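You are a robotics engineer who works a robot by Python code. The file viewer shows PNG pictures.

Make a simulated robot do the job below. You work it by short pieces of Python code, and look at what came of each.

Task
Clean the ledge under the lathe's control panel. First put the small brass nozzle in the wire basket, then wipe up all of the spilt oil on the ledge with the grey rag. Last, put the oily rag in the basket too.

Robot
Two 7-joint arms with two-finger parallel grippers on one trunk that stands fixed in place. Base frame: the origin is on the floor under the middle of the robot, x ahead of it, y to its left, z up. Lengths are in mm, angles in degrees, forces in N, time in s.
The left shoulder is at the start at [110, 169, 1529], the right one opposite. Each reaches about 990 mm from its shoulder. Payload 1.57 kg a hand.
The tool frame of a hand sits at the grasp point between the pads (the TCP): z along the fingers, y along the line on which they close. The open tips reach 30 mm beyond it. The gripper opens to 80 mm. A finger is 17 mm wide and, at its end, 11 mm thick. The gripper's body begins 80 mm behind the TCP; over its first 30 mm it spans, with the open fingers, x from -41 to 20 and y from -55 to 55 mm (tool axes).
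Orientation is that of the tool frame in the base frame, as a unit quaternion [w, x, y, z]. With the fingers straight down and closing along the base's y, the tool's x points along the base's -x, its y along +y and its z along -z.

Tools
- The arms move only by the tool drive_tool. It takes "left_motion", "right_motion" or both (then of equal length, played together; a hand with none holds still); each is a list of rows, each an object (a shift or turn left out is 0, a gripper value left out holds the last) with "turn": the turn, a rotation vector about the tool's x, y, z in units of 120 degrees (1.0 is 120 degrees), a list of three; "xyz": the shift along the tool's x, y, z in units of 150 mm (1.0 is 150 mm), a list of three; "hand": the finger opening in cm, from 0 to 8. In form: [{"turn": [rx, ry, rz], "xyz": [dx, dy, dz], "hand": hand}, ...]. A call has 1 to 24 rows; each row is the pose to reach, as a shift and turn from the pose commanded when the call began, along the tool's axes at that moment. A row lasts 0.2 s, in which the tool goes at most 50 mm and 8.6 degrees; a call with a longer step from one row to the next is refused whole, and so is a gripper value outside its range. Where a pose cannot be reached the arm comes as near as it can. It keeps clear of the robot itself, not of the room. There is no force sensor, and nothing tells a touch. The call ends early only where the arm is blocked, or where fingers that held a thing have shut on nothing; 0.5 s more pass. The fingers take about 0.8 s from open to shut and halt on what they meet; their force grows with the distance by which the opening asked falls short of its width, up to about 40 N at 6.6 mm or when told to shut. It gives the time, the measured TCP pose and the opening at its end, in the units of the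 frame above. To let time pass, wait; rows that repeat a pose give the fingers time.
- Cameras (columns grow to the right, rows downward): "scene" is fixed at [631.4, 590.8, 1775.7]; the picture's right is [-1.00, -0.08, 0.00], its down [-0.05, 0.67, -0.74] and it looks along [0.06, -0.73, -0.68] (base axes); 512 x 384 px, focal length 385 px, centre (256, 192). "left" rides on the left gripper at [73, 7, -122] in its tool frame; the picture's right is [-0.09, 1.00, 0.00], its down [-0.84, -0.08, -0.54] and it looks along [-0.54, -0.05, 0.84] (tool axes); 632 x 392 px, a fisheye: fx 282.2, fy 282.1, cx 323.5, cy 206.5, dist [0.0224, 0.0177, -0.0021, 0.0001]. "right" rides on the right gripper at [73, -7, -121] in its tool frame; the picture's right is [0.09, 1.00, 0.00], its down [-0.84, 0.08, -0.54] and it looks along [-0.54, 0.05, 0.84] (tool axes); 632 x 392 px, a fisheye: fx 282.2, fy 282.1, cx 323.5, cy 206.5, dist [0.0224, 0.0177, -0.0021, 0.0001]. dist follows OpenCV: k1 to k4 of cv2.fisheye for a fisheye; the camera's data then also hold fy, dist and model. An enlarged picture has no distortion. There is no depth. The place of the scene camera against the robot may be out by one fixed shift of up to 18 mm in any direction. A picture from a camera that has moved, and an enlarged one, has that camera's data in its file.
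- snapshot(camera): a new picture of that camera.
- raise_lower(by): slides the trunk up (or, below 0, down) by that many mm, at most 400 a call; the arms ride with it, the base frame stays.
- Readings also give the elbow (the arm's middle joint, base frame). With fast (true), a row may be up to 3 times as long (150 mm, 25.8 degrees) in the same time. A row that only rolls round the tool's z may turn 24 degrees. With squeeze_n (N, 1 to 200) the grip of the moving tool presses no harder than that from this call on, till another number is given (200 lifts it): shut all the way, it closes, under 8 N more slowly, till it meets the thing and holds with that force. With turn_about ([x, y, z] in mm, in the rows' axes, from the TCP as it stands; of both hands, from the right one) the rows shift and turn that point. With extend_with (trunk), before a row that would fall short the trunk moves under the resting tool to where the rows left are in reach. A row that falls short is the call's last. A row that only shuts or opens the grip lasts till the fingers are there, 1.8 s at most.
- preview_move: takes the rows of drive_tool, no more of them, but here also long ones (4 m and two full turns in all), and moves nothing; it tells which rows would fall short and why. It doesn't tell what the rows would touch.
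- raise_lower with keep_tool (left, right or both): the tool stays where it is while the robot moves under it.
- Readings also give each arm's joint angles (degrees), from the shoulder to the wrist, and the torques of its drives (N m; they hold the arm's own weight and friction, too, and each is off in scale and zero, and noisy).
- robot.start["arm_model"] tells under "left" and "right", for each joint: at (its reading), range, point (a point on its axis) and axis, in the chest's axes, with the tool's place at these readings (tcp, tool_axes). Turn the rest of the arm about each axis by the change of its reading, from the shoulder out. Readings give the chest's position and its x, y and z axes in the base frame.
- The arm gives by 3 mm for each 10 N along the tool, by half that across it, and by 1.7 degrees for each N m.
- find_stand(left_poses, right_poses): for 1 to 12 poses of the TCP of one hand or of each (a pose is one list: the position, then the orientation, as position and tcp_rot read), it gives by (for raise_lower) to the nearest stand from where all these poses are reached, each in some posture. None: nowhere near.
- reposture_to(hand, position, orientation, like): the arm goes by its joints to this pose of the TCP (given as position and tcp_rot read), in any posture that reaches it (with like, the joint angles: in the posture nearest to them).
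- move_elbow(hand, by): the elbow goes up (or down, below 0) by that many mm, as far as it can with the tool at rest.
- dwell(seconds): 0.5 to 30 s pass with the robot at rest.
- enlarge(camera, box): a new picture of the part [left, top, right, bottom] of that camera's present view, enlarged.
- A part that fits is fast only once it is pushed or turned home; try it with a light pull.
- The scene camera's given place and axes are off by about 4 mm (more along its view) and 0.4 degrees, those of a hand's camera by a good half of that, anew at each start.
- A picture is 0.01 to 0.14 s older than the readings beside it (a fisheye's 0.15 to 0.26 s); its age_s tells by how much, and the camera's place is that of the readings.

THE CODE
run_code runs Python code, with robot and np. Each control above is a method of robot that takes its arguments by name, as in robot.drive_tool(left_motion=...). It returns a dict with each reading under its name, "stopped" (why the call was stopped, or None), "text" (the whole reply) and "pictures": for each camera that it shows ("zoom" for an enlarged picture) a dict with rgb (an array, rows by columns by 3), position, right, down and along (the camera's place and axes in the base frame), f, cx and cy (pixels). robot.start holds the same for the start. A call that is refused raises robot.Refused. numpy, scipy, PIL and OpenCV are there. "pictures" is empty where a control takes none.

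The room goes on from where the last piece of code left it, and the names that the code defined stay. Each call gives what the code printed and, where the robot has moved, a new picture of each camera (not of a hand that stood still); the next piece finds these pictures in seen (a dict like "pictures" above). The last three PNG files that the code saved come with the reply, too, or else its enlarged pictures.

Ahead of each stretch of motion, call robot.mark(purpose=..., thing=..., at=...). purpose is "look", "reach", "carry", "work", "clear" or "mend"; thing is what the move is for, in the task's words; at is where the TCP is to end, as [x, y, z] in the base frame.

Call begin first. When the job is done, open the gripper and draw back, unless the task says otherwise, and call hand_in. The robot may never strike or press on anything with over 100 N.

Request:
begin()

```text
The code runs in /workdir/runs/start0.
time: 0.0
left_position: [655.2, 169.7, 1275.8]
left_tcp_rot: [0.0, 0.0, 1.0, 0.0]
left_finger_gap: 79.9
left_joint angles: [47.6, 37.3, -29.2, 4.8, 21.3, -39.6, 19.7]
left_joint torques: [-0.13, 7.13, 5.41, 4.02, 0.02, -0.03, 0.04]
left_elbow: [468.5, 234.8, 1491.8]
right_position: [654.8, -169.1, 1186.6]
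right_tcp_rot: [-0.001, 0.0, 1.0, 0.0]
right_finger_gap: 79.9
right_joint angles: [53.3, 37.4, -34.7, 0.6, 20.9, -33.2, 18.3]
right_joint torques: [0.45, 7.83, 4.77, 3.43, 0.07, 0.06, 0.07]
right_elbow: [461.4, -231.7, 1455.7]
trunk travel left (down, up): [-843.0, 47.0]
chest position: [4.7, 0.5, 1443.6]
chest axes: [[1.0, 0.0, -0.0034], [0.0, 1.0, 0.0], [0.0034, 0.0, 1.0]]
at 0 s; pictures: scene, right, left
```

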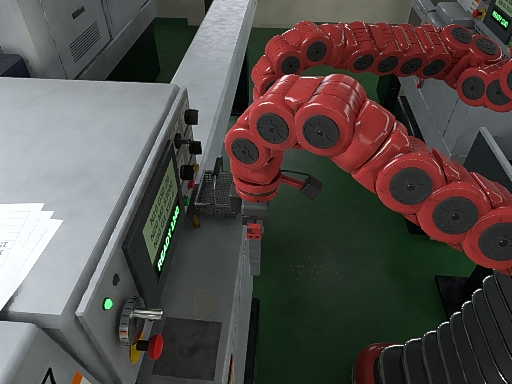

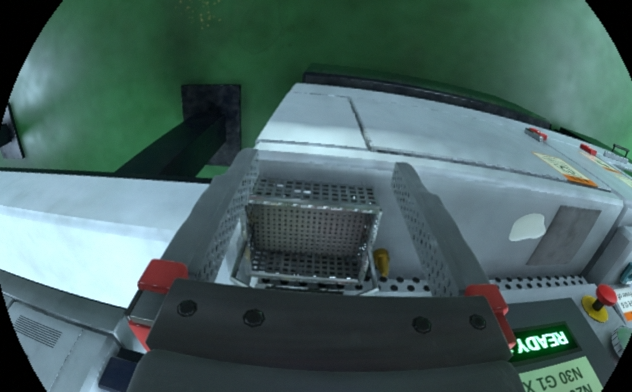

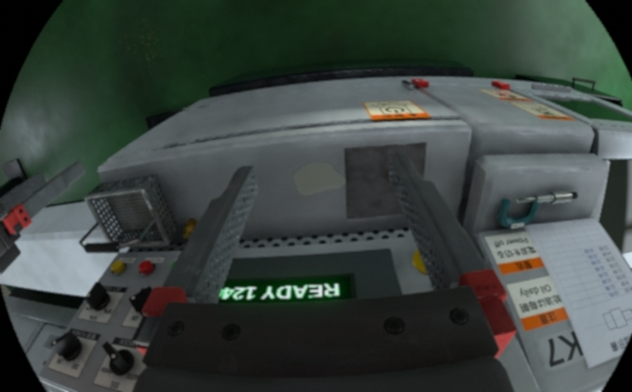

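```python
from PIL import Image
import cv2, json
s=robot.start
print(s.keys())
for k,v in s['pictures'].items():
    print(k,{a:(b if a!='rgb' else b.shape) for a,b in v.items()})
print(json.dumps(s['arm_model'],default=str))
z1=robot.enlarge(camera='scene',box=[140,150,268,246])
z2=robot.enlarge(camera='scene',box=[120,264,280,384])
for z in (z1,z2):
    print(z['text']); print({a:(b if a!='rgb' else b.shape) for a,b in z['pictures']['zoom'].items()})
```

```text
dict_keys(['stopped', 'text', 'time', 'left_position', 'left_tcp_rot', 'left_finger_gap', 'left_joint angles', 'left_joint torques', 'left_elbow', 'right_position', 'right_tcp_rot', 'right_finger_gap', 'right_joint angles', 'right_joint torques', 'right_elbow', 'trunk travel left (down, up)', 'chest position', 'chest axes', 'pictures', 'arm_model'])
scene {'position': array([ 631.4,  590.8, 1775.7]), 'right': array([-0.9967, -0.0812,  0.    ]), 'down': array([-0.0548,  0.6735, -0.7371]), 'along': array([ 0.0598, -0.7347, -0.6758]), 'f': 384.9, 'cx': 256.0, 'cy': 192.0, 'age_s': 0.029, 'rgb': (384, 512, 3)}
right {'position': array([ 582.4, -177.1, 1308.3]), 'right': array([-0.0912,  0.9958,  0.0014]), 'down': array([0.8379, 0.076 , 0.5406]), 'along': array([ 0.5382,  0.0504, -0.8413]), 'f': 282.2, 'cx': 323.5, 'cy': 206.5, 'fy': 282.1, 'dist': array([ 0.0224,  0.0177, -0.0021,  0.0001]), 'model': 'fisheye', 'age_s': 0.233, 'rgb': (392, 632, 3)}
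left {'position': array([ 582.5,  176.6, 1398.1]), 'right': array([ 0.0924,  0.9957, -0.001 ]), 'down': array([ 0.8375, -0.0772,  0.541 ]), 'along': array([ 0.5386, -0.0509, -0.8411]), 'f': 282.2, 'cx': 323.5, 'cy': 206.5, 'fy': 282.1, 'dist': array([ 0.0224,  0.0177, -0.0021,  0.0001]), 'model': 'fisheye', 'age_s': 0.212, 'rgb': (392, 632, 3)}
{"left": {"at": [47.56, 37.3, -29.19, 4.76, 21.33, -39.64, 19.67], "range": [[-141.0, 141.0], [-24.0, 37.0], [-36.0, 36.0], [-17.0, 37.0], [-164.0, 164.0], [-39.0, 39.0], [-172.0, 172.0]], "point": [[104.8, 169.4, 85.9], [166.3, 236.1, -60.0], [254.5, 291.0, -19.5], [464.7, 234.1, 52.1], [512.0, 217.2, 80.4], [645.1, 169.7, 52.7], [645.5, 169.6, -7.3]], "axis": [[-0.0034, 0.0, 1.0], [2.2138, -2.0246, 0.0075], [-0.5095, -0.5502, 1.8541], [-0.5811, -3.7476, -1.2718], [-0.8208, 0.2936, -0.49], [-1.0087, -2.8253, -0.003], [-0.0072, 0.0015, 1.0]], "slides": [false, false, false, false, false, false, false], "tcp": [646.6, 169.4, -162.3], "tool_axes": [[-1.0, -0.0004, -0.0072], [-0.0004, 1.0, -0.0015], [0.0072, -0.0015, -1.0]]}, "right": {"at": [53.3, 37.37, -34.71, 0.57, 20.92, -33.21, 18.33], "range": [[-141.0, 141.0], [-24.0, 37.0], [-36.0, 36.0], [-17.0, 37.0], [-164.0, 164.0], [-39.0, 39.0], [-172.0, 172.0]], "point": [[104.8, -169.4, 85.9], [159.4, -241.9, -59.8], [243.7, -300.2, -20.0], [460.4, -230.5, 14.4], [514.3, -212.7, 24.3], [645.7, -169.2, -37.1], [646.0, -169.2, -97.1]], "axis": [[0.0034, 0.0, -1.0], [-2.4053, -1.7929, -0.0081], [0.4562, -0.6036, -1.8514], [0.941, -3.622, 1.4127], [0.9349, 0.3101, 0.1724], [0.9438, -2.8477, 0.0047], [0.0053, 0.0001, -1.0]], "slides": [false, false, false, false, false, false, false], "tcp": [646.8, -169.2, -252.1], "tool_axes": [[-1.0, -0.0001, -0.0053], [-0.0001, 1.0, 0.0001], [0.0053,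 0.0001, -1.0]]}}
4.00 times; it has an f, cx and cy of its own
{'position': array([ 631.4,  590.8, 1775.7]), 'right': array([-0.9967, -0.0812,  0.    ]), 'down': array([-0.0548,  0.6735, -0.7371]), 'along': array([ 0.0598, -0.7347, -0.6758]), 'f': 1539.5, 'cx': 464.0, 'cy': 168.0, 'age_s': 0.029, 'rgb': (384, 512, 3)}
3.20 times; it has an f, cx and cy of its own
{'position': array([ 631.4,  590.8, 1775.7]), 'right': array([-0.9967, -0.0812,  0.    ]), 'down': array([-0.0548,  0.6735, -0.7371]), 'along': array([ 0.0598, -0.7347, -0.6758]), 'f': 1231.6, 'cx': 435.2, 'cy': -230.4, 'age_s': 0.029, 'rgb': (384, 512, 3)}
at 0 s; pictures: 002_zoom.png, 003_zoom.png
```

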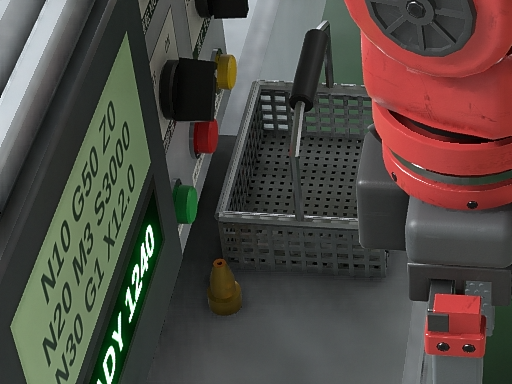

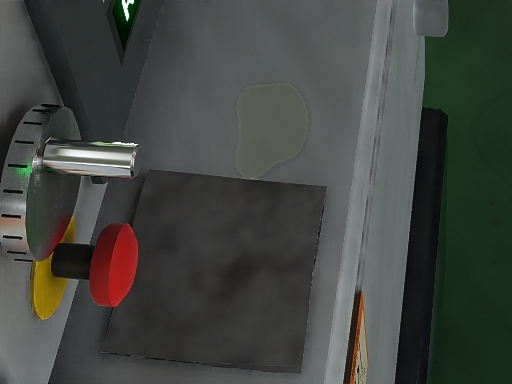

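```python
Z={}
Z['s1']=z1['pictures']['zoom'];Z['s2']=z2['pictures']['zoom']
Z['r1']=robot.enlarge(camera='right',box=[220,160,420,310])['pictures']['zoom']
Z['l1']=robot.enlarge(camera='left',box=[270,110,470,260])['pictures']['zoom']
Z['l2']=robot.enlarge(camera='left',box=[60,150,240,300])['pictures']['zoom']
for k in ('r1','l1','l2'): print({a:(b if a!='rgb' else b.shape) for a,b in Z[k].items()})
```

```text
{'position': array([ 582.4, -177.1, 1308.3]), 'right': array([-0.0912,  0.9958,  0.0014]), 'down': array([0.8379, 0.076 , 0.5406]), 'along': array([ 0.5382,  0.0504, -0.8413]), 'f': 819.6, 'cx': 327.9, 'cy': 222.8, 'age_s': 0.233, 'rgb': (632, 632, 3)}
{'position': array([ 582.5,  176.6, 1398.1]), 'right': array([ 0.0924,  0.9957, -0.001 ]), 'down': array([ 0.8375, -0.0772,  0.541 ]), 'along': array([ 0.5386, -0.0509, -0.8411]), 'f': 801.5, 'cx': 159.1, 'cy': 387.7, 'age_s': 0.212, 'rgb': (632, 632, 3)}
{'position': array([ 582.5,  176.6, 1398.1]), 'right': array([ 0.0924,  0.9957, -0.001 ]), 'down': array([ 0.8375, -0.0772,  0.541 ]), 'along': array([ 0.5386, -0.0509, -0.8411]), 'f': 609.7, 'cx': 817.6, 'cy': 255.9, 'age_s': 0.212, 'rgb': (632, 632, 3)}
at 0 s; pictures: 004_zoom.png, 005_zoom.png, 006_zoom.png
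```

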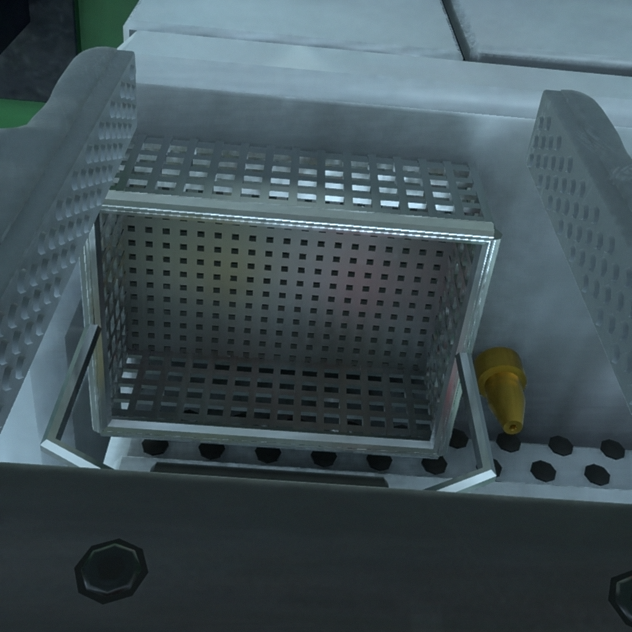

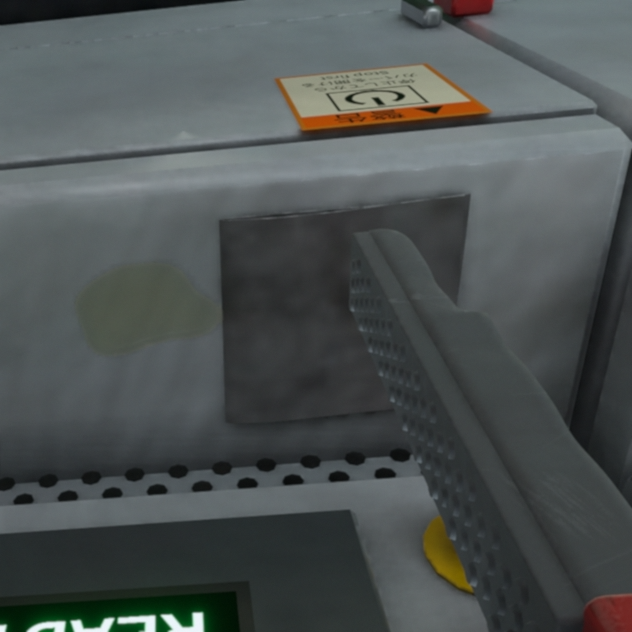

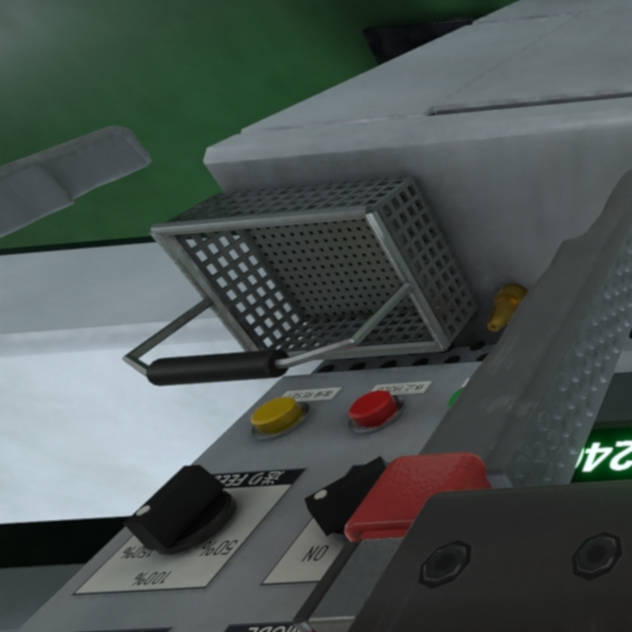

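```python
from scipy.spatial.transform import Rotation as Rot
def ray(p,u,v):
    if p.get('model')=='fisheye':
        K=np.array([[p['f'],0,p['cx']],[0,p['fy'],p['cy']],[0,0,1]])
        x,y=cv2.fisheye.undistortPoints(np.array([[[u,v]]],float),K,np.array(p['dist'],float))[0,0]
    else:
        x=(u-p['cx'])/p['f'];y=(v-p['cy'])/p['f']
    d=p['right']*x+p['down']*y+p['along']
    return np.array(p['position'],float),d/np.linalg.norm(d)
def proj(p,P):
    P=np.atleast_2d(np.array(P,float))-p['position']
    c=np.stack([P@p['right'],P@p['down'],P@p['along']],1)
    if p.get('model')=='fisheye':
        r=np.hypot(c[:,0],c[:,1]);th=np.arctan2(r,c[:,2]);k=p['dist']
        td=th*(1+k[0]*th**2+k[1]*th**4+k[2]*th**6+k[3]*th**8)
        return np.stack([p['cx']+p['f']*td*c[:,0]/r,p['cy']+p['fy']*td*c[:,1]/r],1)
    return np.stack([p['cx']+p['f']*c[:,0]/c[:,2],p['cy']+p['f']*c[:,1]/c[:,2]],1)
def tri(*obs):
    A=np.zeros((3,3));b=np.zeros(3);rs=[ray(*o) for o in obs]
    for o,d in rs:
        M=np.eye(3)-np.outer(d,d);A+=M;b+=M@o
    P=np.linalg.solve(A,b)
    return P.round(1),[round(float(np.linalg.norm(np.cross(P-o,d))),1) for o,d in rs]
def onz(p,u,v,z):
    o,d=ray(p,u,v);return (o+d*(z-o[2])/d[2]).round(1)
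S=s['pictures']
print('nozzle tip',tri((Z['s1'],219,263),(Z['r1'],513,427),(Z['l2'],493,327)))
print('nozzle base',tri((Z['s1'],225,302),(Z['r1'],498,365),(Z['l2'],513,294)))
print('rag near, -y',tri((Z['s2'],326,186),(Z['l1'],220,220),(S['right'],561,206)))
print('rag far, -y',tri((Z['s2'],149,170),(Z['l1'],226,422),(S['right'],526,265)))
print('rag near, +y',tri((Z['s2'],302,372),(Z['l1'],470,194),(S['right'],601,210)))
print('basket near,+y top',tri((Z['r1'],499,232),(Z['l2'],373,211)))
print('basket far,+y top',tri((Z['r1'],443,451),(Z['l2'],445,348),(Z['s1'],219,216)))
print('basket far,-y top',tri((Z['r1'],98,428),(Z['s1'],256,83)))
print('basket near,-y top',tri((Z['r1'],85,200),(Z['l2'],153,231)))
print('handle bend +y',tri((Z['r1'],491,476),(Z['l2'],354,343),(Z['s1'],295,153)))
print('handle bend -y',tri((Z['r1'],47,446),(Z['l2'],126,359),(Z['s1'],326,23)))
print('handle root +y',tri((Z['r1'],464,356),(Z['l2'],409,288),(Z['s1'],299,218)))
print('handle grip +y',tri((Z['l2'],280,363),(Z['s1'],301,102)))
print('handle grip -y',tri((Z['l2'],152,372),(Z['s1'],317,37)))
print('red',tri((Z['l2'],373,406),(Z['s1'],213,137)))
print('yellow',tri((Z['l2'],275,412),(Z['s1'],231,71)))
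print('ledge corner',tri((Z['l2'],205,158),(Z['r1'],125,42)))
```

```text
nozzle tip (array([ 838. ,  -76.8, 1063.8]), [5.6, 3.7, 2.7])
nozzle base (array([ 837.1,  -77.3, 1026.8]), [6.6, 4.1, 3.6])
rag near, -y (array([ 729. ,  191.6, 1032.1]), [6.8, 4.2, 2.7])
rag far, -y (array([ 848.2,  189.4, 1030.9]), [5.8, 3.6, 2.5])
rag near, +y (array([ 726.8,  308.5, 1031.1]), [6.1, 4.1, 2.1])
basket near,+y top (array([ 731. , -104.9, 1076. ]), [1.3, 1.3])
basket far,+y top (array([ 843.2, -107.6, 1075.6]), [4.3, 2.2, 5.3])
basket far,-y top (array([ 848.3, -250.4, 1069.7]), [3.5, 3.5])
basket near,-y top (array([ 731.1, -244.4, 1076.6]), [1.8, 1.8])
handle bend +y (array([ 789.2, -107.9, 1133.4]), [3.8, 2.3, 5.6])
handle bend -y (array([ 791.6, -249.7, 1129.2]), [3.2, 3.2, 4.2])
handle root +y (array([ 790.4, -108.5, 1076.8]), [4.7, 1.9, 5.8])
handle grip +y (array([ 798.9, -161.8, 1132. ]), [1.2, 1.2])
handle grip -y (array([ 799.2, -238.8, 1129.9]), [2.3, 2.3])
red (array([ 854.8, -143.8, 1114.3]), [0.6, 0.6])
yellow (array([ 857.5, -216.3, 1110.8]), [0.7, 0.7])
ledge corner (array([ 701.6, -241.4, 1022.2]), [6.8, 6.8])
at 0 s; pictures: none, as the robot has not moved
```

```python
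from scipy.optimize import least_squares
Z['rn']=robot.enlarge(camera='right',box=[350,230,415,295])['pictures']['zoom']
Z['rr']=robot.enlarge(camera='right',box=[490,170,620,300])['pictures']['zoom']
Z['sn']=robot.enlarge(camera='scene',box=[160,185,245,249])['pictures']['zoom']
```

```text
at 0 s; pictures: 007_zoom.png, 008_zoom.png, 009_zoom.png
```

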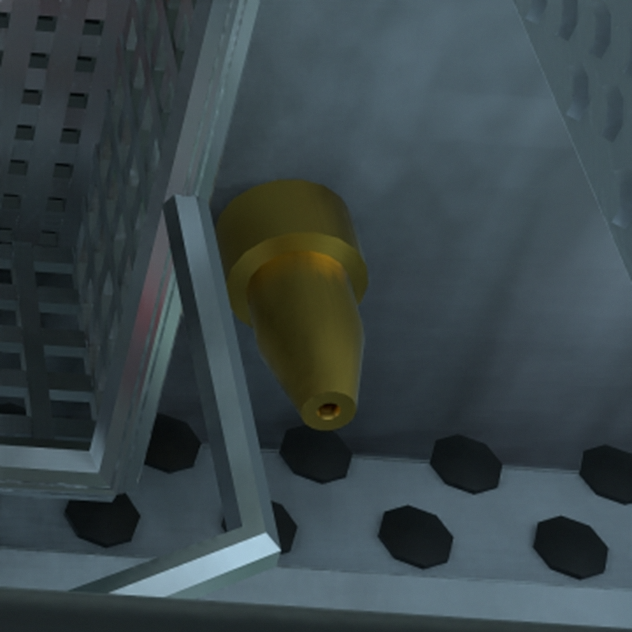

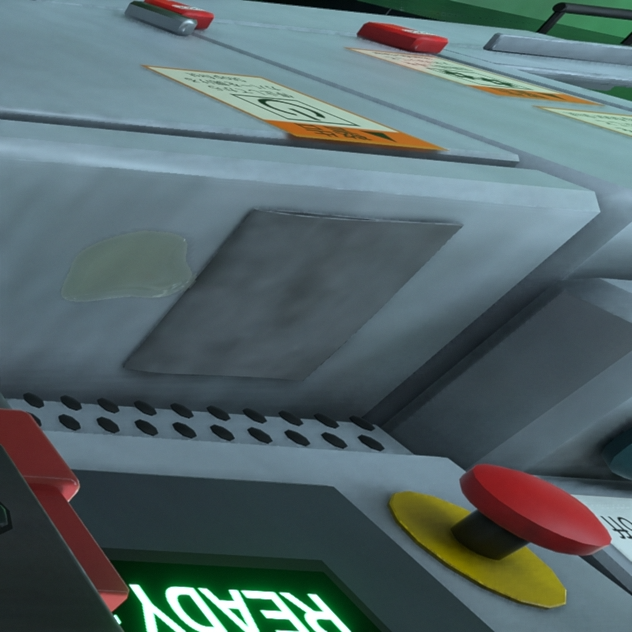

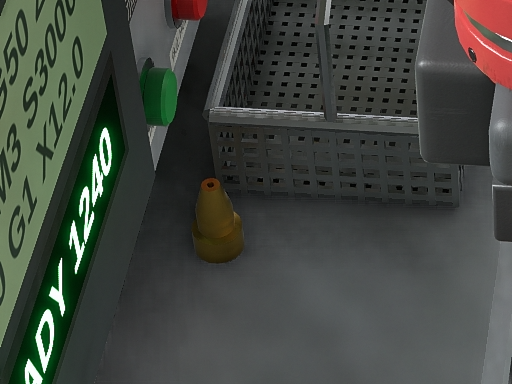

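```python
obs={
'ntip':[('sn',210,184),('rn',329,410),('l2',493,327)],
'ragA':[('s2',326,186),('l1',220,220),('rr',251,210)],
'ragB':[('s2',149,170),('l1',226,422),('rr',124,368)],
'ragC':[('s2',302,371),('l1',470,194),('rr',463,225)],
'ragD':[('s2',100,352),('rr',302,380)],
'bfar+':[('r1',443,451),('l2',445,348),('s1',219,216)],
'hb+':[('r1',491,476),('l2',354,343),('s1',295,153)],
'hb-':[('r1',47,446),('l2',126,359),('s1',326,23)],
'hr+':[('r1',464,356),('l2',409,288),('s1',299,218)],
}
def adj(p,dx,rv):
    q=dict(p);R=Rot.from_rotvec(np.radians(rv))
    q['position']=p['position']+dx
    for a in ('right','down','along'):q[a]=R.apply(p[a])
    return q
def cam(k,x):
    i={'s':0,'r':6,'l':12}[k[0]]
    return adj(Z[k],x[i:i+3],x[i+3:i+6])
def res(x):
    r=[]
    for n,o in obs.items():
        ob=[(cam(k,x),u,v) for k,u,v in o]
        A=np.zeros((3,3));b=np.zeros(3);rs=[ray(*q) for q in ob]
        for oo,d in rs:
            M=np.eye(3)-np.outer(d,d);A+=M;b+=M@oo
        P=np.linalg.solve(A,b)
        for oo,d in rs:r+=list(np.cross(P-oo,d)/0.7)
    r+=list(x[:3]/10)+list(x[3:6]/0.3)+list(x[6:9]/1.5)+list(x[9:12]/0.17)+list(x[12:15]/1.5)+list(x[15:18]/0.17)
    return np.array(r)
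f=least_squares(res,np.zeros(18));X=f.x;print(X.round(2).reshape(3,6),f.cost)
for n,o in obs.items(): print(n,tri(*[(cam(k,X),u,v) for k,u,v in o]))
Z['s0']=S['scene'];Z['r0']=S['right'];Z['l0']=S['left']
def T(*o): return tri(*[(cam(k,X),u,v) for k,u,v in o])
print('red',T(('l2',373,406),('s1',213,137)))
print('yellow',T(('l2',275,412),('s1',231,71)))
print('basket near,+y top',T(('r1',499,232),('l2',373,211)))
print('basket far,-y top',T(('r1',98,428),('s1',256,83)))
print('basket near,-y top',T(('r1',85,200),('l2',153,231)))
print('handle grip +y',T(('l2',280,363),('s1',301,102)))
print('handle grip -y',T(('l2',152,372),('s1',317,37)))
print('estop',T(('rr',540,500),('s2',124,265)))
print('estop yellow',T(('rr',478,549),('s2',52,265)))
```

```text
[[-7.69  5.74 -0.81 -0.08  0.06 -0.16]
 [ 0.18  0.05  0.51 -0.07  0.01  0.19]
 [-0.01 -0.18 -0.49  0.14 -0.01 -0.17]] 7.826454935521603
ntip (array([ 832.5,  -75.2, 1065.3]), [0.2, 0.1, 0.2])
ragA (array([ 726. ,  192.5, 1029.3]), [0.4, 0.5, 0.1])
ragB (array([ 844.7,  190. , 1030.1]), [0.5, 0.6, 0.7])
ragC (array([ 723.3,  310.2, 1031.3]), [0.1, 0.2, 0.2])
ragD (array([ 843.7,  308.8, 1031.5]), [0.1, 0.1])
bfar+ (array([ 837.5, -105.6, 1077.2]), [0.6, 0.6, 0.2])
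hb+ (array([ 783.9, -106.1, 1134.4]), [0.2, 0.7, 0.7])
hb- (array([ 784.6, -244.8, 1132.4]), [0.6, 0.2, 0.5])
hr+ (array([ 785.3, -106.7, 1078. ]), [0.8, 0.8, 0.1])
red (array([ 840.6, -127.7, 1126.2]), [0.4, 0.4])
yellow (array([ 842.5, -196.5, 1123.8]), [0.4, 0.4])
basket near,+y top (array([ 730.6, -104.5, 1075.6]), [0.6, 0.6])
basket far,-y top (array([ 839. , -245.8, 1074.4]), [0.4, 0.4])
basket near,-y top (array([ 730.8, -244.1, 1076. ]), [0.6, 0.6])
handle grip +y (array([ 784.6, -140.7, 1146.9]), [0.6, 0.6])
handle grip -y (array([ 784.8, -214.2, 1145. ]), [1.7, 1.7])
estop (array([ 813.8,  302.4, 1133.4]), [0.5, 0.5])
estop yellow (array([ 852.7,  305.5, 1134.7]), [1.3, 1.3])
at 0 s; pictures: none, as the robot has not moved
```

```python
Z['s3']=robot.enlarge(camera='scene',box=[90,160,260,288])['pictures']['zoom']
Z['s4']=robot.enlarge(camera='scene',box=[130,80,258,176])['pictures']['zoom']
Z['r3']=robot.enlarge(camera='right',box=[470,240,632,392])['pictures']['zoom']
```

```text
at 0 s; pictures: 010_zoom.png, 011_zoom.png, 012_zoom.png
```

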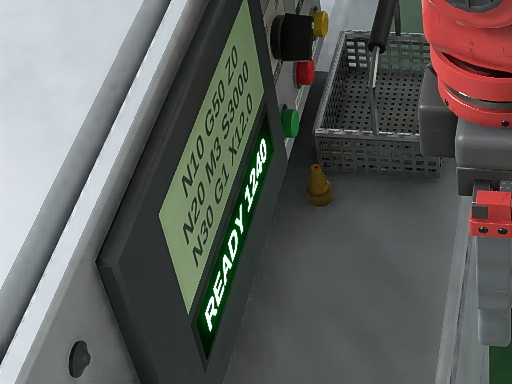

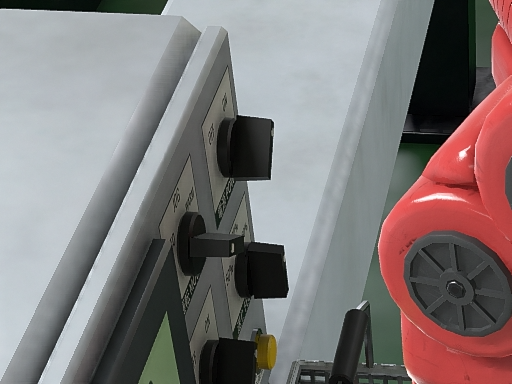

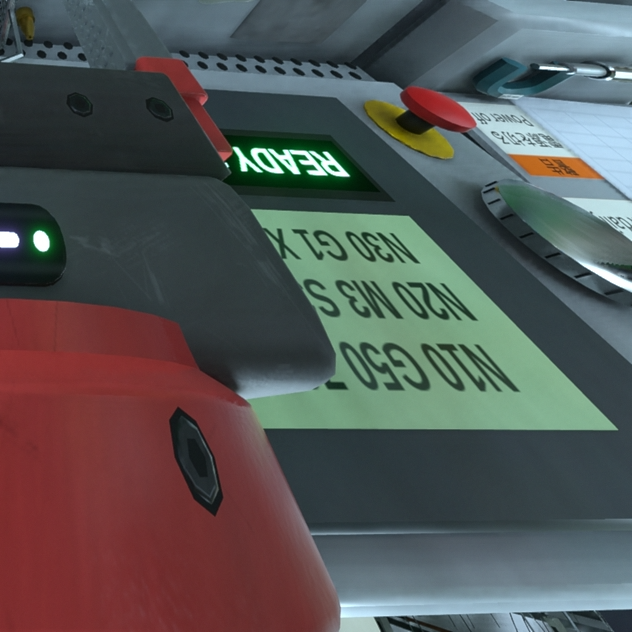

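```python
Z['l3']=robot.enlarge(camera='left',box=[30,230,200,392])['pictures']['zoom']
Z['l4']=robot.enlarge(camera='left',box=[190,110,450,330])['pictures']['zoom']
Z['r4']=robot.enlarge(camera='right',box=[340,130,540,330])['pictures']['zoom']
```

```text
at 0 s; pictures: 013_zoom.png, 014_zoom.png, 015_zoom.png
```

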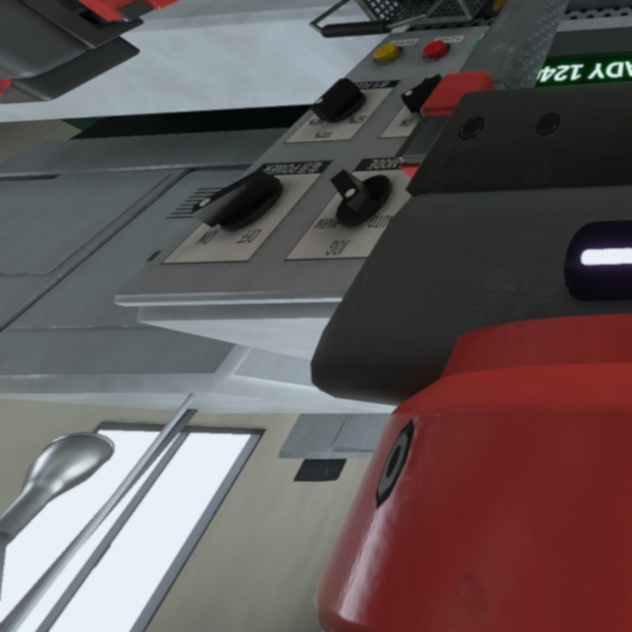

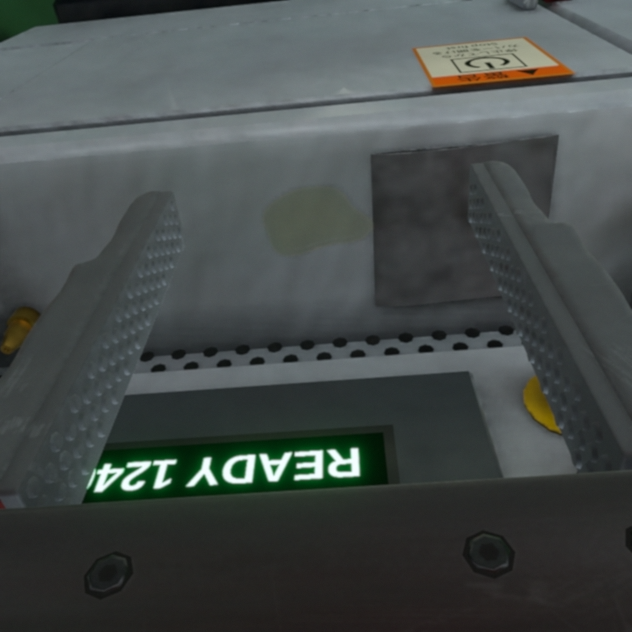

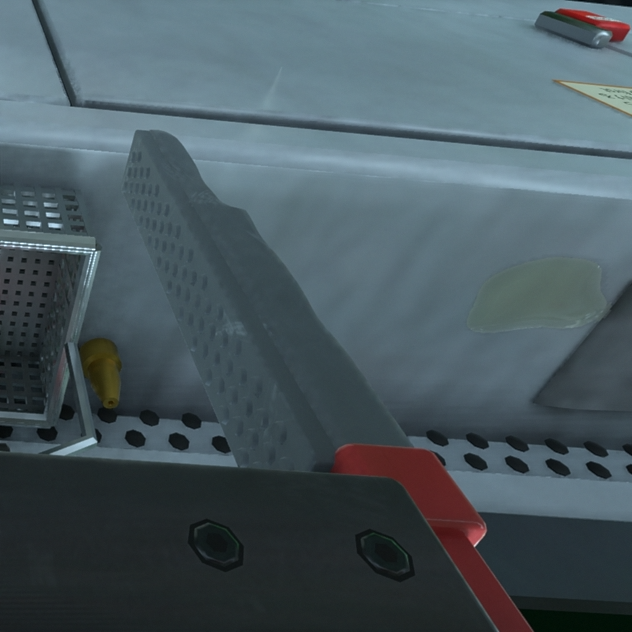

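```python
print('screen bezel low +y corner',T(('rr',331,484),('l1',352,511)))
print('screen bezel top +y corner guess ray', ray(cam('s3',X),108,263))
print('green screen low +y',T(('r3',411,215),('s3',189,313)))
print('green screen top +y',T(('r3',617,430),('s3',160,214)))
print('panel lower +y corner',T(('rr',456,458),('l4',523,346)))
print('panel top -y',T(('l3',116,297),('s4',226,29)))
print('power knob tip',T(('l3',205,203),('s4',272,125)))
print('mode knob tip',T(('l3',350,192),('s4',234,247)))
print('feed knob',T(('l2',142,511),('s4',285,250)))
print('green btn',T(('l2',460,398),('s1',193,205)))
z0=1028
for nm,k,pts in [('front edge (top flat)','l4',[(10,165),(300,141),(600,117)]),('front edge','r4',[(20,148),(300,172),(600,200)]),('front edge scene','s2',[(378,0),(328,380)]),('back edge','r4',[(150,408),(600,448)]),('back edge','rr',[(100,397),(360,418)]),('+y edge','rr',[(380,410),(597,213)]),
   ('oil','s2',[(240,92),(260,84),(288,84),(305,105),(309,130),(295,155),(270,170),(250,179),(237,168),(239,135)]),
   ('oil','l1',[(77,300),(90,345),(115,353),(160,342),(205,333),(220,318),(190,285),(165,263),(120,265)]),
   ('oil','rr',[(60,293),(75,260),(120,235),(165,231),(188,242),(193,280),(160,297)]),
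   ('basket bottom','sn',[(218,192),(460,207)]),('nozzle base front','sn',[(219,263)]),('nozzle base','rn',[(285,181)])]:
    print(nm,[tuple(onz(cam(k,X),u,v,z0)[:2]) for u,v in pts])
```

```text
screen bezel low +y corner (array([ 843.4,  243.4, 1110.3]), [0.7, 0.7])
screen bezel top +y corner guess ray (array([ 623.71496478,  596.54392309, 1774.89456262]), array([ 0.36301655, -0.57422646, -0.73381398]))
green screen low +y (array([ 840.4,  191.1, 1213.9]), [0.1, 0.1])
green screen top +y (array([ 841.3,  190.5, 1303.1]), [1.3, 1.3])
panel lower +y corner (array([ 810.5,  270.9, 1121.2]), [5.0, 5.0])
panel top -y (array([ 855.4, -236.2, 1338.3]), [0.1, 0.1])
power knob tip (array([ 825.9, -200.8, 1294.2]), [1.2, 1.2])
mode knob tip (array([ 823. ,  -79.8, 1291.9]), [0.3, 0.3])
feed knob (array([ 825.1, -193.6, 1207.5]), [2.0, 2.0])
green btn (array([ 842.9,  -73.3, 1120.6]), [2.3, 2.3])
front edge (top flat) [(np.float64(710.8), np.float64(-41.9)), (np.float64(712.9), np.float64(148.1)), (np.float64(715.4), np.float64(336.2))]
front edge [(np.float64(710.5), np.float64(-137.4)), (np.float64(710.3), np.float64(-3.7)), (np.float64(711.3), np.float64(147.0))]
front edge scene [(np.float64(709.4), np.float64(39.5)), (np.float64(707.8), np.float64(312.7))]
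back edge [(np.float64(873.0), np.float64(-35.0)), (np.float64(881.4), np.float64(257.2))]
back edge [(np.float64(875.1), np.float64(192.9)), (np.float64(878.4), np.float64(381.2))]
+y edge [(np.float64(869.5), np.float64(388.4)), (np.float64(711.1), np.float64(380.9))]
oil [(np.float64(796.6), np.float64(125.8)), (np.float64(783.9), np.float64(118.3)), (np.float64(764.3), np.float64(116.7)), (np.float64(749.7), np.float64(132.5)), (np.float64(744.0), np.float64(151.5)), (np.float64(750.4), np.float64(170.8)), (np.float64(765.2), np.float64(183.0)), (np.float64(777.2), np.float64(190.5)), (np.float64(787.3), np.float64(183.3)), (np.float64(790.7), np.float64(159.0))]
oil [(np.float64(761.9), np.float64(117.5)), (np.float64(788.8), np.float64(120.4)), (np.float64(795.0), np.float64(133.0)), (np.float64(790.6), np.float64(157.5)), (np.float64(787.5), np.float64(181.5)), (np.float64(779.4), np.float64(189.8)), (np.float64(759.1), np.float64(175.7)), (np.float64(745.9), np.float64(164.2)), (np.float64(744.8), np.float64(141.8))]
oil [(np.float64(791.8), np.float64(121.2)), (np.float64(767.8), np.float64(117.4)), (np.float64(749.0), np.float64(133.2)), (np.float64(744.2), np.float64(156.3)), (np.float64(750.0), np.float64(173.4)), (np.float64(775.2), np.float64(192.9)), (np.float64(789.1), np.float64(181.4))]
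basket bottom [(np.float64(839.1), np.float64(-105.8)), (np.float64(730.1), np.float64(-105.3))]
nozzle base front [(np.float64(830.5), np.float64(-63.8))]
nozzle base [(np.float64(821.3), np.float64(-77.4))]
at 0 s; pictures: none, as the robot has not moved
```

```python
def q2R(q): return Rot.from_quat([q[1],q[2],q[3],q[0]])
def R2q(R):
    q=R.as_quat();return [float(q[3]),float(q[0]),float(q[1]),float(q[2])]
def onplane(p,u,v,P0,n):
    o,d=ray(p,u,v);n=np.array(n,float);return o+d*((np.array(P0)-o)@n)/(d@n)
Pr=np.array(s['right_position']);Rr=q2R(s['right_tcp_rot'])
for u,v in [(136,130),(165,132),(190,160),(215,200),(245,208),(300,290),(330,335),(410,445),(250,335),(333,468),(340,446),(432,452)]:
    P=onplane(Z['r4'],u,v,Pr+Rr.apply([8.5,0,0]),Rr.apply([1,0,0]));print((u,v),Rr.inv().apply(P-Pr).round(1))
print('inner face')
for u,v in [(136,130),(123,185),(240,465),(250,335),(333,468),(190,235),(180,320)]:
    P=onplane(Z['r4'],u,v,Pr+Rr.apply([0,40,0]),Rr.apply([0,1,0]));print((u,v),Rr.inv().apply(P-Pr).round(1))
Z['s5']=robot.enlarge(camera='scene',box=[200,150,380,285])['pictures']['zoom']
Z['l5']=robot.enlarge(camera='left',box=[0,140,130,270])['pictures']['zoom']
Z['r5']=robot.enlarge(camera='right',box=[560,290,632,392])['pictures']['zoom']
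```

```text
(136, 130) [ 8.5 42.8 35. ]
(165, 132) [ 8.5 50.4 35.3]
(190, 160) [ 8.5 52.2 19.5]
(215, 200) [ 8.5 51.9  0.4]
(245, 208) [ 8.5 57.5 -2. ]
(300, 290) [  8.5  56.8 -30.2]
(330, 335) [  8.5  56.5 -41.9]
(410, 445) [  8.5  56.9 -63.5]
(250, 335) [  8.5  43.  -43.3]
(333, 468) [  8.5  44.3 -68. ]
(340, 446) [  8.5  47.  -64.4]
(432, 452) [  8.5  59.3 -64.4]
inner face
(136, 130) [12.  40.  26.5]
(123, 185) [-2.7 40.  25.8]
(240, 465) [ -3.8  40.  -58.2]
(250, 335) [ 12.3  40.  -47.9]
(333, 468) [ 13.8  40.  -72.4]
(190, 235) [ 11.1  40.  -19. ]
(180, 320) [ -3.2  40.  -26.2]
at 0 s; pictures: 016_zoom.png, 017_zoom.png, 018_zoom.png
```

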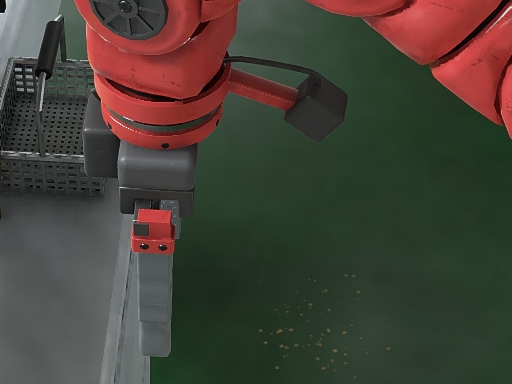

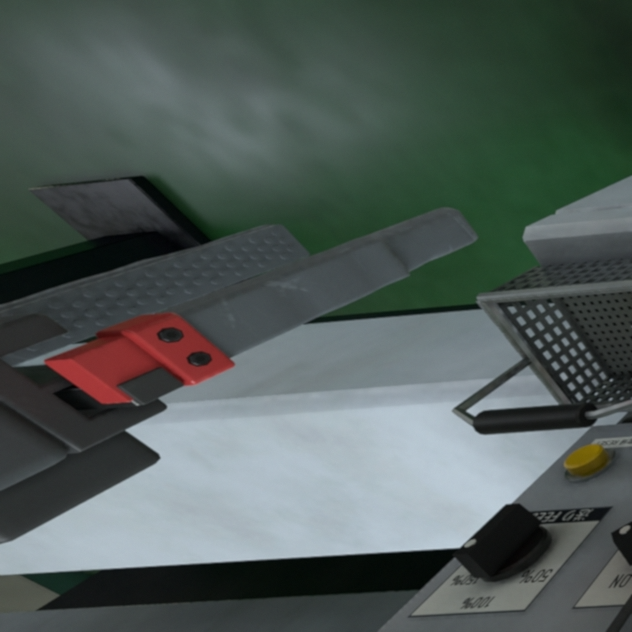

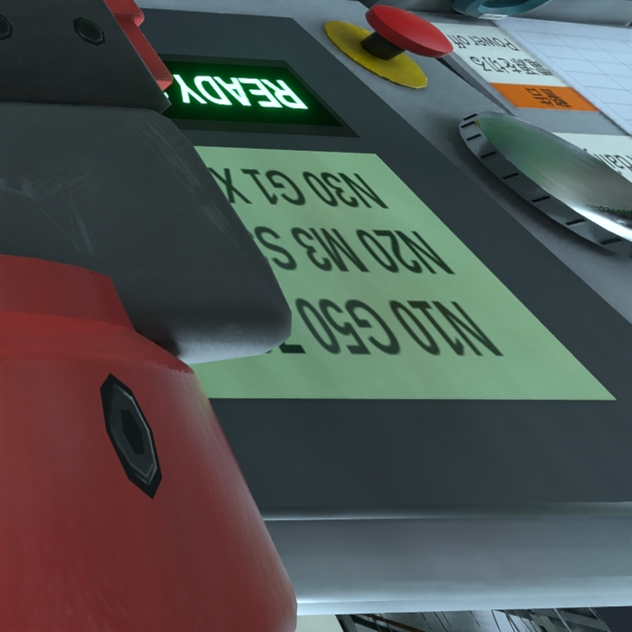

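```python
def onaxis(p,u,v,xy):
    o,d=ray(p,u,v);t=((np.array(xy)-o[:2])@d[:2])/(d[:2]@d[:2]);return (o+d*t).round(1)
c=cam('rn',X);print(c['f'])
# draw a nozzle model on the enlargement
def circ(C,r,n=40): 
    a=np.linspace(0,2*np.pi,n);return np.array(C)+np.stack([r*np.cos(a),r*np.sin(a),0*a],1)
def draw(p,curves,name,col=(255,0,0)):
    im=np.ascontiguousarray(p['rgb']).copy()
    for cu in curves:
        cv2.polylines(im,[(proj(p,cu)*16).astype(np.int32)],False,col,1,cv2.LINE_AA,4)
    Image.fromarray(im).save(name)
N=np.array([832.3,-75.2])
draw(c,[circ([*N,z],r) for z,r in [(1028,11),(1040,11),(1040,8.7),(1052,8.7),(1065.3,4)]],'n1.png')
print('wheel',[onplane(cam('s2',X),u,v,[828,0,0],[1,0,0]).round(0) for u,v in [(55,185),(65,108),(40,260),(45,155)]])
Pc=onplane(cam('s2',X),45,155,[828,0,0],[1,0,0]);print('crank tip',onz(cam('s2',X),137,160,Pc[2]))
print('wheel r',[onplane(cam('r5',X),u,v,[828,0,0],[1,0,0]).round(0) for u,v in [(478,115),(560,135),(630,185),(560,205),(630,243)]])
def ori(tilt,yaw=0,roll=0):
    R0=Rot.from_matrix(np.array([[-1,0,0],[0,1,0],[0,0,-1]]))
    return Rot.from_euler('z',yaw,degrees=True)*Rot.from_euler('y',-tilt,degrees=True)*R0*Rot.from_euler('z',roll,degrees=True)
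print(ori(45,-20).as_matrix().round(2))
def seg(a,b,r,step=2):
    a=np.array(a,float);b=np.array(b,float);n=int(np.linalg.norm(b-a)/step)+2
    return np.c_[np.linspace(a,b,n),np.full(n,r)]
def grid(xr,yr,zr,step=4):
    g=np.meshgrid(*[np.linspace(a,b,max(1,int(abs(b-a)/step)+1)) for a,b in (xr,yr,zr)]);P=np.stack([k.ravel() for k in g],1);return np.c_[P,np.zeros(len(P))]
OB={
'rim':np.vstack([seg([733,-106.5,1075],[837,-106.5,1075],3),seg([733,-243,1075],[837,-243,1075],3),seg([733,-106.5,1075],[733,-243,1075],3),seg([837,-106.5,1075],[837,-243,1075],3)]),
'bwall':np.vstack([grid((731,839),(-105,-105),(1028,1075),3),grid((731,839),(-244,-244),(1028,1075),3),grid((732,732),(-244,-105),(1028,1075),3),grid((838,838),(-244,-105),(1028,1075),3)]),
'handle':np.vstack([seg([785,-106.5,1076],[785,-106.5,1134],2.5),seg([785,-244,1076],[785,-244,1134],2.5),seg([785,-106.5,1134],[785,-140,1146],2.5),seg([785,-244,1134],[785,-212,1146],2.5),seg([785,-145,1146],[785,-207,1146],7)]),
'ledge':grid((705,875),(-245,382),(1028,1028),4),
'front':grid((700,700),(-245,382),(900,1022),6),
'panel':grid((853,853),(-240,380),(1095,1340),6),
'bezel':grid((841,841),(-35,245),(1108,1335),5),
'buttons':np.vstack([seg([852,y,1125],[853,y,1125],15) for y in (-60,-128,-196)]),
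'knobs':np.vstack([seg([842,y,z],[850,y,z],27) for y in (-80,-195) for z in (1205,1290)]),
'estop':np.vstack([np.c_[np.full(40,815),303+r*np.cos(np.linspace(0,6.3,40)),1133+r*np.sin(np.linspace(0,6.3,40)),np.full(40,5)] for r in (0,8,17)]),
'wheel':np.vstack([np.c_[np.full(40,832),305+r*np.cos(np.linspace(0,6.3,40)),1222+r*np.sin(np.linspace(0,6.3,40)),np.full(40,6)] for r in (0,15,30,42)]),
'crank':seg([828,Pc[1],Pc[2]],[778,Pc[1],Pc[2]],11),
}
def boxes(g):
    h=g/2;B=[]
    for sg in (1,-1):
        for (t,z0,z1,xw) in ((11,0,30,8.5),(16,-64,0,9),(19,-82,-64,12)):
            y=sorted((sg*h,sg*(h+t)));B.append(('finger',(-xw,y[0],z0),(xw,y[1],z1)))
    B+= [('body',(-41,-55,-125),(20,55,-80)),('wrist',(-48,-55,-260),(48,55,-125)),('cam',(40,-28,-160),(108,28,-108))]
    return B
def clear(P,R,g,skip=()):
    out={}
    for n,O in OB.items():
        if n in skip: continue
        L=R.inv().apply(O[:,:3]-P);best=(1e9,'')
        for bn,lo,hi in boxes(g):
            q=np.maximum(np.array(lo)-L,L-np.array(hi));d=np.linalg.norm(np.maximum(q,0),axis=1)+np.minimum(q.max(1),0)-O[:,3]
            best=min(best,(round(float(d.min()),1),bn))
        out[n]=best
    return out
def near(c,lim=25): return {k:v for k,v in c.items() if v[0]<lim}
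for tilt in (40,45,50):
  for yaw in (-10,-15,-20,-25,-35,-45):
    R=ori(tilt,yaw);P=np.array([*N,1053])-R.apply([0,0,21.5])
    print(tilt,yaw,near(clear(P,R,27)))
```

```text
2357.6
wheel [array([ 828.,  311., 1230.]), array([ 828.,  281., 1250.]), array([ 828.,  342., 1218.]), array([ 828.,  309., 1255.])]
crank tip [ 784.6  308.6 1255. ]
wheel r [array([ 828.,  282., 1193.]), array([ 828.,  328., 1204.]), array([ 828.,  328., 1230.]), array([ 828.,  260., 1241.]), array([ 828.,  275., 1256.])]
[[-0.66  0.34  0.66]
 [ 0.24  0.94 -0.24]
 [-0.71  0.   -0.71]]
40 -10 {'rim': (0.6, 'finger'), 'bwall': (2.1, 'finger'), 'handle': (5.5, 'finger'), 'ledge': (13.0, 'finger')}
40 -15 {'rim': (1.6, 'finger'), 'bwall': (3.1, 'finger'), 'handle': (10.4, 'finger'), 'ledge': (13.0, 'finger')}
40 -20 {'rim': (3.0, 'finger'), 'bwall': (3.0, 'finger'), 'handle': (13.6, 'finger'), 'ledge': (13.0, 'finger'), 'bezel': (21.8, 'body')}
40 -25 {'rim': (4.5, 'finger'), 'bwall': (2.8, 'finger'), 'handle': (16.4, 'finger'), 'ledge': (13.0, 'finger'), 'panel': (23.6, 'finger'), 'bezel': (16.2, 'body')}
40 -35 {'rim': (8.1, 'finger'), 'bwall': (3.2, 'finger'), 'handle': (20.8, 'finger'), 'ledge': (13.0, 'finger'), 'panel': (16.9, 'body'), 'bezel': (5.1, 'body')}
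40 -45 {'rim': (12.4, 'finger'), 'bwall': (4.2, 'finger'), 'handle': (23.6, 'finger'), 'ledge': (13.0, 'finger'), 'panel': (5.9, 'body'), 'bezel': (-2.7, 'body'), 'buttons': (24.7, 'finger')}
45 -10 {'rim': (0.9, 'finger'), 'bwall': (2.3, 'finger'), 'handle': (7.0, 'finger'), 'ledge': (13.0, 'finger')}
45 -15 {'rim': (2.2, 'finger'), 'bwall': (3.1, 'finger'), 'handle': (10.5, 'finger'), 'ledge': (13.0, 'finger')}
45 -20 {'rim': (3.6, 'finger'), 'bwall': (2.8, 'finger'), 'handle': (13.6, 'finger'), 'ledge': (13.0, 'finger')}
45 -25 {'rim': (5.3, 'finger'), 'bwall': (2.5, 'finger'), 'handle': (16.4, 'finger'), 'ledge': (13.0, 'finger'), 'bezel': (24.3, 'body')}
45 -35 {'rim': (9.2, 'finger'), 'bwall': (3.0, 'finger'), 'handle': (20.8, 'finger'), 'ledge': (13.0, 'finger'), 'panel': (21.5, 'finger'), 'bezel': (12.2, 'body')}
45 -45 {'rim': (13.7, 'finger'), 'bwall': (4.0, 'finger'), 'handle': (23.6, 'finger'), 'ledge': (13.0, 'finger'), 'panel': (12.3, 'body'), 'bezel': (0.8, 'body')}
50 -10 {'rim': (1.3, 'finger'), 'bwall': (2.9, 'finger'), 'handle': (7.0, 'finger'), 'ledge': (13.0, 'finger')}
50 -15 {'rim': (2.8, 'finger'), 'bwall': (3.2, 'finger'), 'handle': (10.5, 'finger'), 'ledge': (13.0, 'finger')}
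50 -20 {'rim': (4.4, 'finger'), 'bwall': (3.0, 'finger'), 'handle': (13.6, 'finger'), 'ledge': (13.0, 'finger')}
50 -25 {'rim': (6.2, 'finger'), 'bwall': (2.7, 'finger'), 'handle': (16.4, 'finger'), 'ledge': (13.0, 'finger')}
50 -35 {'rim': (10.4, 'finger'), 'bwall': (3.2, 'finger'), 'handle': (20.8, 'finger'), 'ledge': (13.0, 'finger'), 'panel': (23.8, 'finger'), 'bezel': (19.3, 'body')}
50 -45 {'rim': (14.7, 'finger'), 'bwall': (4.2, 'finger'), 'handle': (23.6, 'finger'), 'ledge': (13.1, 'finger'), 'panel': (18.2, 'body'), 'bezel': (6.3, 'body')}
at 0 s; pictures: n1.png
```

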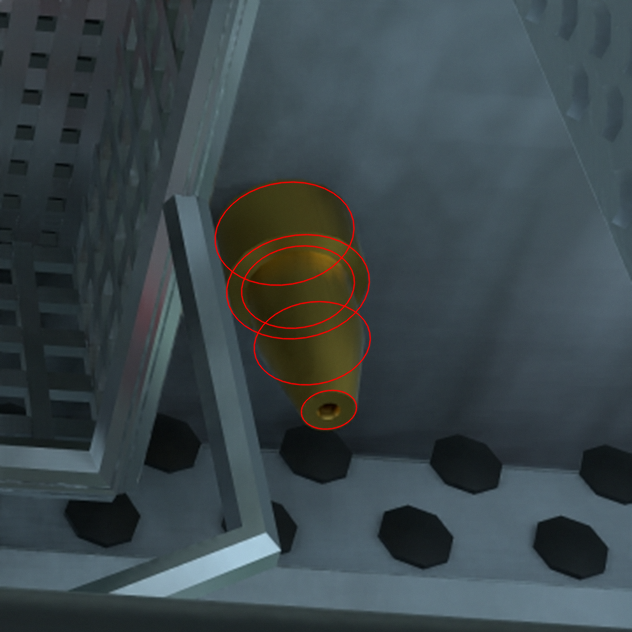

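```python
from scipy.interpolate import PchipInterpolator
CMD={'left':[np.array([655.,169.5,1275.8]),ori(0),80.],'right':[np.array([655.,-169.3,1186.6]),ori(0),80.]}
def path(hand,wps,n=None,vmax=38,wmax=7.0,start=None,ease=(True,True)):
    P0,R0,g0=start or CMD[hand]
    Ps=[P0]+[np.array(w[0],float) for w in wps];Rs=[R0]+[w[1] for w in wps];gs=[g0]+[w[2] for w in wps]
    rv=[(R0.inv()*r).as_rotvec(degrees=True) for r in Rs]
    d=[0]+[max(np.linalg.norm(Ps[i+1]-Ps[i])/vmax,np.linalg.norm(rv[i+1]-rv[i])/wmax,1e-2) for i in range(len(wps))]
    t=np.cumsum(d);f=PchipInterpolator(t,np.c_[np.array(Ps),np.array(rv),gs])
    tt=np.linspace(0,t[-1],600);V=f(tt);dd=np.r_[0,np.cumsum(np.maximum(np.maximum(np.linalg.norm(np.diff(V[:,:3],axis=0),axis=1)/vmax,np.linalg.norm(np.diff(V[:,3:6],axis=0),axis=1)/wmax),1e-6))]
    def prof(n):
        w=np.ones(n)
        for i,k in enumerate((0.4,0.8)):
            if i<n:
                if ease[0]: w[i]=min(w[i],k)
                if ease[1]: w[n-1-i]=min(w[n-1-i],k)
        return w
    if n is None:
        n=1
        while prof(n).sum()<dd[-1]: n+=1
    w=prof(n);u=np.cumsum(w)/w.sum()*dd[-1];V=f(np.interp(u,dd,tt))
    return [(v[:3],R0*Rot.from_rotvec(v[3:6],degrees=True),float(v[6])) for v in V]
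def rows(hand,pts):
    P0,R0,g0=CMD[hand]
    return [{'xyz':(R0.inv().apply(P-P0)/150).tolist(),'turn':((R0.inv()*R).as_rotvec(degrees=True)/120).tolist(),'hand':float(np.clip(g/10,0,8))} for P,R,g in pts]
def check(pts,skip=(),lim=25,start=None,g=None):
    best={}
    allp=[]
    prev=start or pts[0]
    for p in pts:
        for a in (0.33,0.66,1):
            allp.append((prev[0]+(p[0]-prev[0])*a,prev[1]*Rot.from_rotvec((prev[1].inv()*p[1]).as_rotvec()*a),prev[2]+(p[2]-prev[2])*a))
        prev=p
    for i,(P,R,gg) in enumerate(allp):
        for k,v in clear(P,R,gg if g is None else g,skip).items():
            if k not in best or v[0]<best[k][0]:best[k]=(*v,i//3)
    return near(best,lim)
LAST={}
def show(r,hands=('left','right')):
    print('t',r.get('time'),'stopped',r['stopped'])
    for h in hands:
        if h+'_position' in r:
            print(h,r[h+'_position'],'err',(np.array(r[h+'_position'])-CMD[h][0]).round(1),'roterr',(q2R(r[h+'_tcp_rot'])*CMD[h][1].inv()).as_rotvec(degrees=True).round(1),'gap',r[h+'_finger_gap'],'q',r[h+'_joint angles'],'tau',r[h+'_joint torques'],'elbow',r[h+'_elbow'])
def go(left=None,right=None,**kw):
    a={}
    if left:a['left_motion']=rows('left',left)
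    if right:a['right_motion']=rows('right',right)
    r=robot.drive_tool(**a,**kw)
    for h,p in (('left',left),('right',right)):
        if p:CMD[h]=list(p[-1])
    LAST.update(r)
    show(r,[h for h,p in (('left',left),('right',right)) if p])
    if r['stopped']:print(r['text'])
    return r
def prev(left=None,right=None):
    a={}
    if left:a['left_motion']=rows('left',left)
    if right:a['right_motion']=rows('right',right)
    print(robot.preview_move(**a)['text'])
Rg=ori(45,-22);Pg=np.array([*N,1053.5])-Rg.apply([0,0,21.5]);Ppre=Pg-Rg.apply([0,0,55])
p1=path('right',[(Pg-Rg.apply([0,0,105])+[-12,-14,0],ori(36,-17),34),(Ppre,Rg,27)])
print(len(p1),check(p1),Pg,Ppre)
Rb=ori(45,0)
def nz(P,R):return np.array(P,float)-R.apply([0,0,21.5])
prev(right=p1+[(Pg,Rg,27),(nz([755,-70,1118],Rg),Rg,27),(nz([752,-175,1118],Rb),Rb,27),(nz([785,-190,1056],Rb),Rb,27)])
```

```text
9 {'rim': (20.6, 'finger', 8), 'bwall': (22.2, 'finger', 8), 'handle': (16.1, 'finger', 7)} [ 818.20421319  -69.50493246 1068.7027958 ] [ 782.14522369  -54.93615502 1107.59366876]
right hand would fall short: row 2, 3, 4, 5, 6, 7 (row 2: joint 3, 6 at its end (1 is at the shoulder); short by 17.0 mm and 4.0 degrees; another posture of the arm reaches the last pose; with extend_with the robot looks for a place from which the rows are in reach)
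at 0 s; pictures: scene
```

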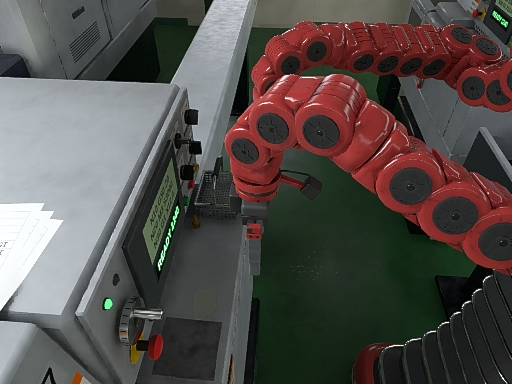

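```python
AM=s['arm_model'];CH=[np.array(s['chest position']),np.array(s['chest axes']).T]
def fk(hand,q,dz=0,pts=False):
    m=AM[hand];Rm=np.eye(3);t=np.zeros(3);J=[]
    for i in range(7):
        p=np.array(m['point'][i]);J.append(Rm@p+t)
        Ri=Rot.from_rotvec(np.array(m['axis'][i])*np.radians(q[i]-m['at'][i])).as_matrix()
        t=t+Rm@(p-Ri@p);Rm=Rm@Ri
    P=CH[0]+[0,0,dz]+CH[1]@(Rm@np.array(m['tcp'])+t);R=Rot.from_matrix(CH[1]@Rm@np.array(m['tool_axes']).T)
    if pts:return P,R,[CH[0]+[0,0,dz]+CH[1]@j for j in J]
    return P,R
print(fk('right',s['right_joint angles'],pts=True),fk('left',s['left_joint angles'])[0])
def ik(hand,P,R,q0,dz=0):
    rg=np.array(AM[hand]['range']);sc=np.linalg.norm(AM[hand]['axis'],axis=1)
    q0=np.clip(q0,rg[:,0]+1e-3,rg[:,1]-1e-3)
    def r(q):
        p,rr=fk(hand,q,dz);return np.r_[p-P,(rr*R.inv()).as_rotvec(degrees=True)*4,(q-q0)*sc*0.02]
    f=least_squares(r,q0,bounds=(rg[:,0],rg[:,1]));return f.x,np.linalg.norm(f.fun[:6])
q=np.array(s['right_joint angles'])
for P,R,g in p1+[(Pg,Rg,27),(nz([755,-70,1118],Rg),Rg,27),(nz([752,-175,1118],Rb),Rb,27),(nz([785,-190,1056],Rb),Rb,27)]:
    q,e=ik('right',P,R,q);print(P.round(),q.round(1),round(e,1))
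```

```text
(array([ 651.49168295, -168.84889744, 1190.10289691]), Rotation.from_matrix(array([[-9.99984692e-01, -9.79755274e-04,  5.44579845e-03],
                            [-9.83833548e-04,  9.99999238e-01, -7.46256095e-04],
                            [-5.44506315e-03, -7.51602430e-04, -9.99984893e-01]])), [array([ 109.79206, -168.9    , 1529.14368]), array([ 163.89668, -241.4    , 1383.25804]), array([ 248.29483714, -299.6501368 , 1422.92406028]), array([ 465.09909308, -229.98038898, 1456.7314177 ]), array([ 518.99655329, -212.15123515, 1466.59446802]), array([ 650.36029639, -168.66686785, 1405.1038997 ]), array([ 650.66905312, -168.71766615, 1345.10361882])]) [ 651.67310026  169.90228057 1279.55776843]
[ 656. -156. 1186.] [ 53.5  37.  -35.8   1.1  19.3 -32.8  21.8] 0.0
[ 662. -132. 1184.] [ 50.5  37.  -36.    0.9  17.4 -31.4  26.8] 8.8
[ 672. -105. 1179.] [ 45.9  37.  -36.    0.1  13.4 -29.2  33.2] 15.5
[ 687.  -83. 1172.] [ 41.   37.  -36.   -1.2   7.8 -26.3  40.6] 16.3
[ 705.  -67. 1162.] [ 35.9  37.  -36.   -3.1   0.4 -22.8  49.8] 10.6
[ 725.  -58. 1150.] [ 31.2  36.6 -36.   -5.1  -9.8 -19.4  61.7] 0.0
[ 748.  -55. 1136.] [ 27.4  33.4 -34.9  -5.  -28.8 -19.1  74.4] 0.0
[ 771.  -55. 1117.] [ 22.3  30.  -31.7  -4.4 -45.  -19.4  81.7] 0.0
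[ 782.  -55. 1108.] [ 19.2  28.5 -29.5  -3.8 -51.5 -19.6  83.8] 0.0
[ 818.  -70. 1069.] [  6.2  25.3 -17.4   0.4 -49.8 -18.7  67.7] 0.0
[ 741.  -64. 1133.] [ 24.3  33.4 -36.   -8.2 -42.5 -17.4  95.1] 0.0
[ 737. -175. 1133.] [ 41.4  36.8 -36.  -11.5 -19.   -4.5  53. ] 4.6
[ 770. -190. 1071.] [ 47.   27.7 -36.   -7.9 -61.3  -8.4  72.3] 0.3
at 0 s; pictures: none, as the robot has not moved
```

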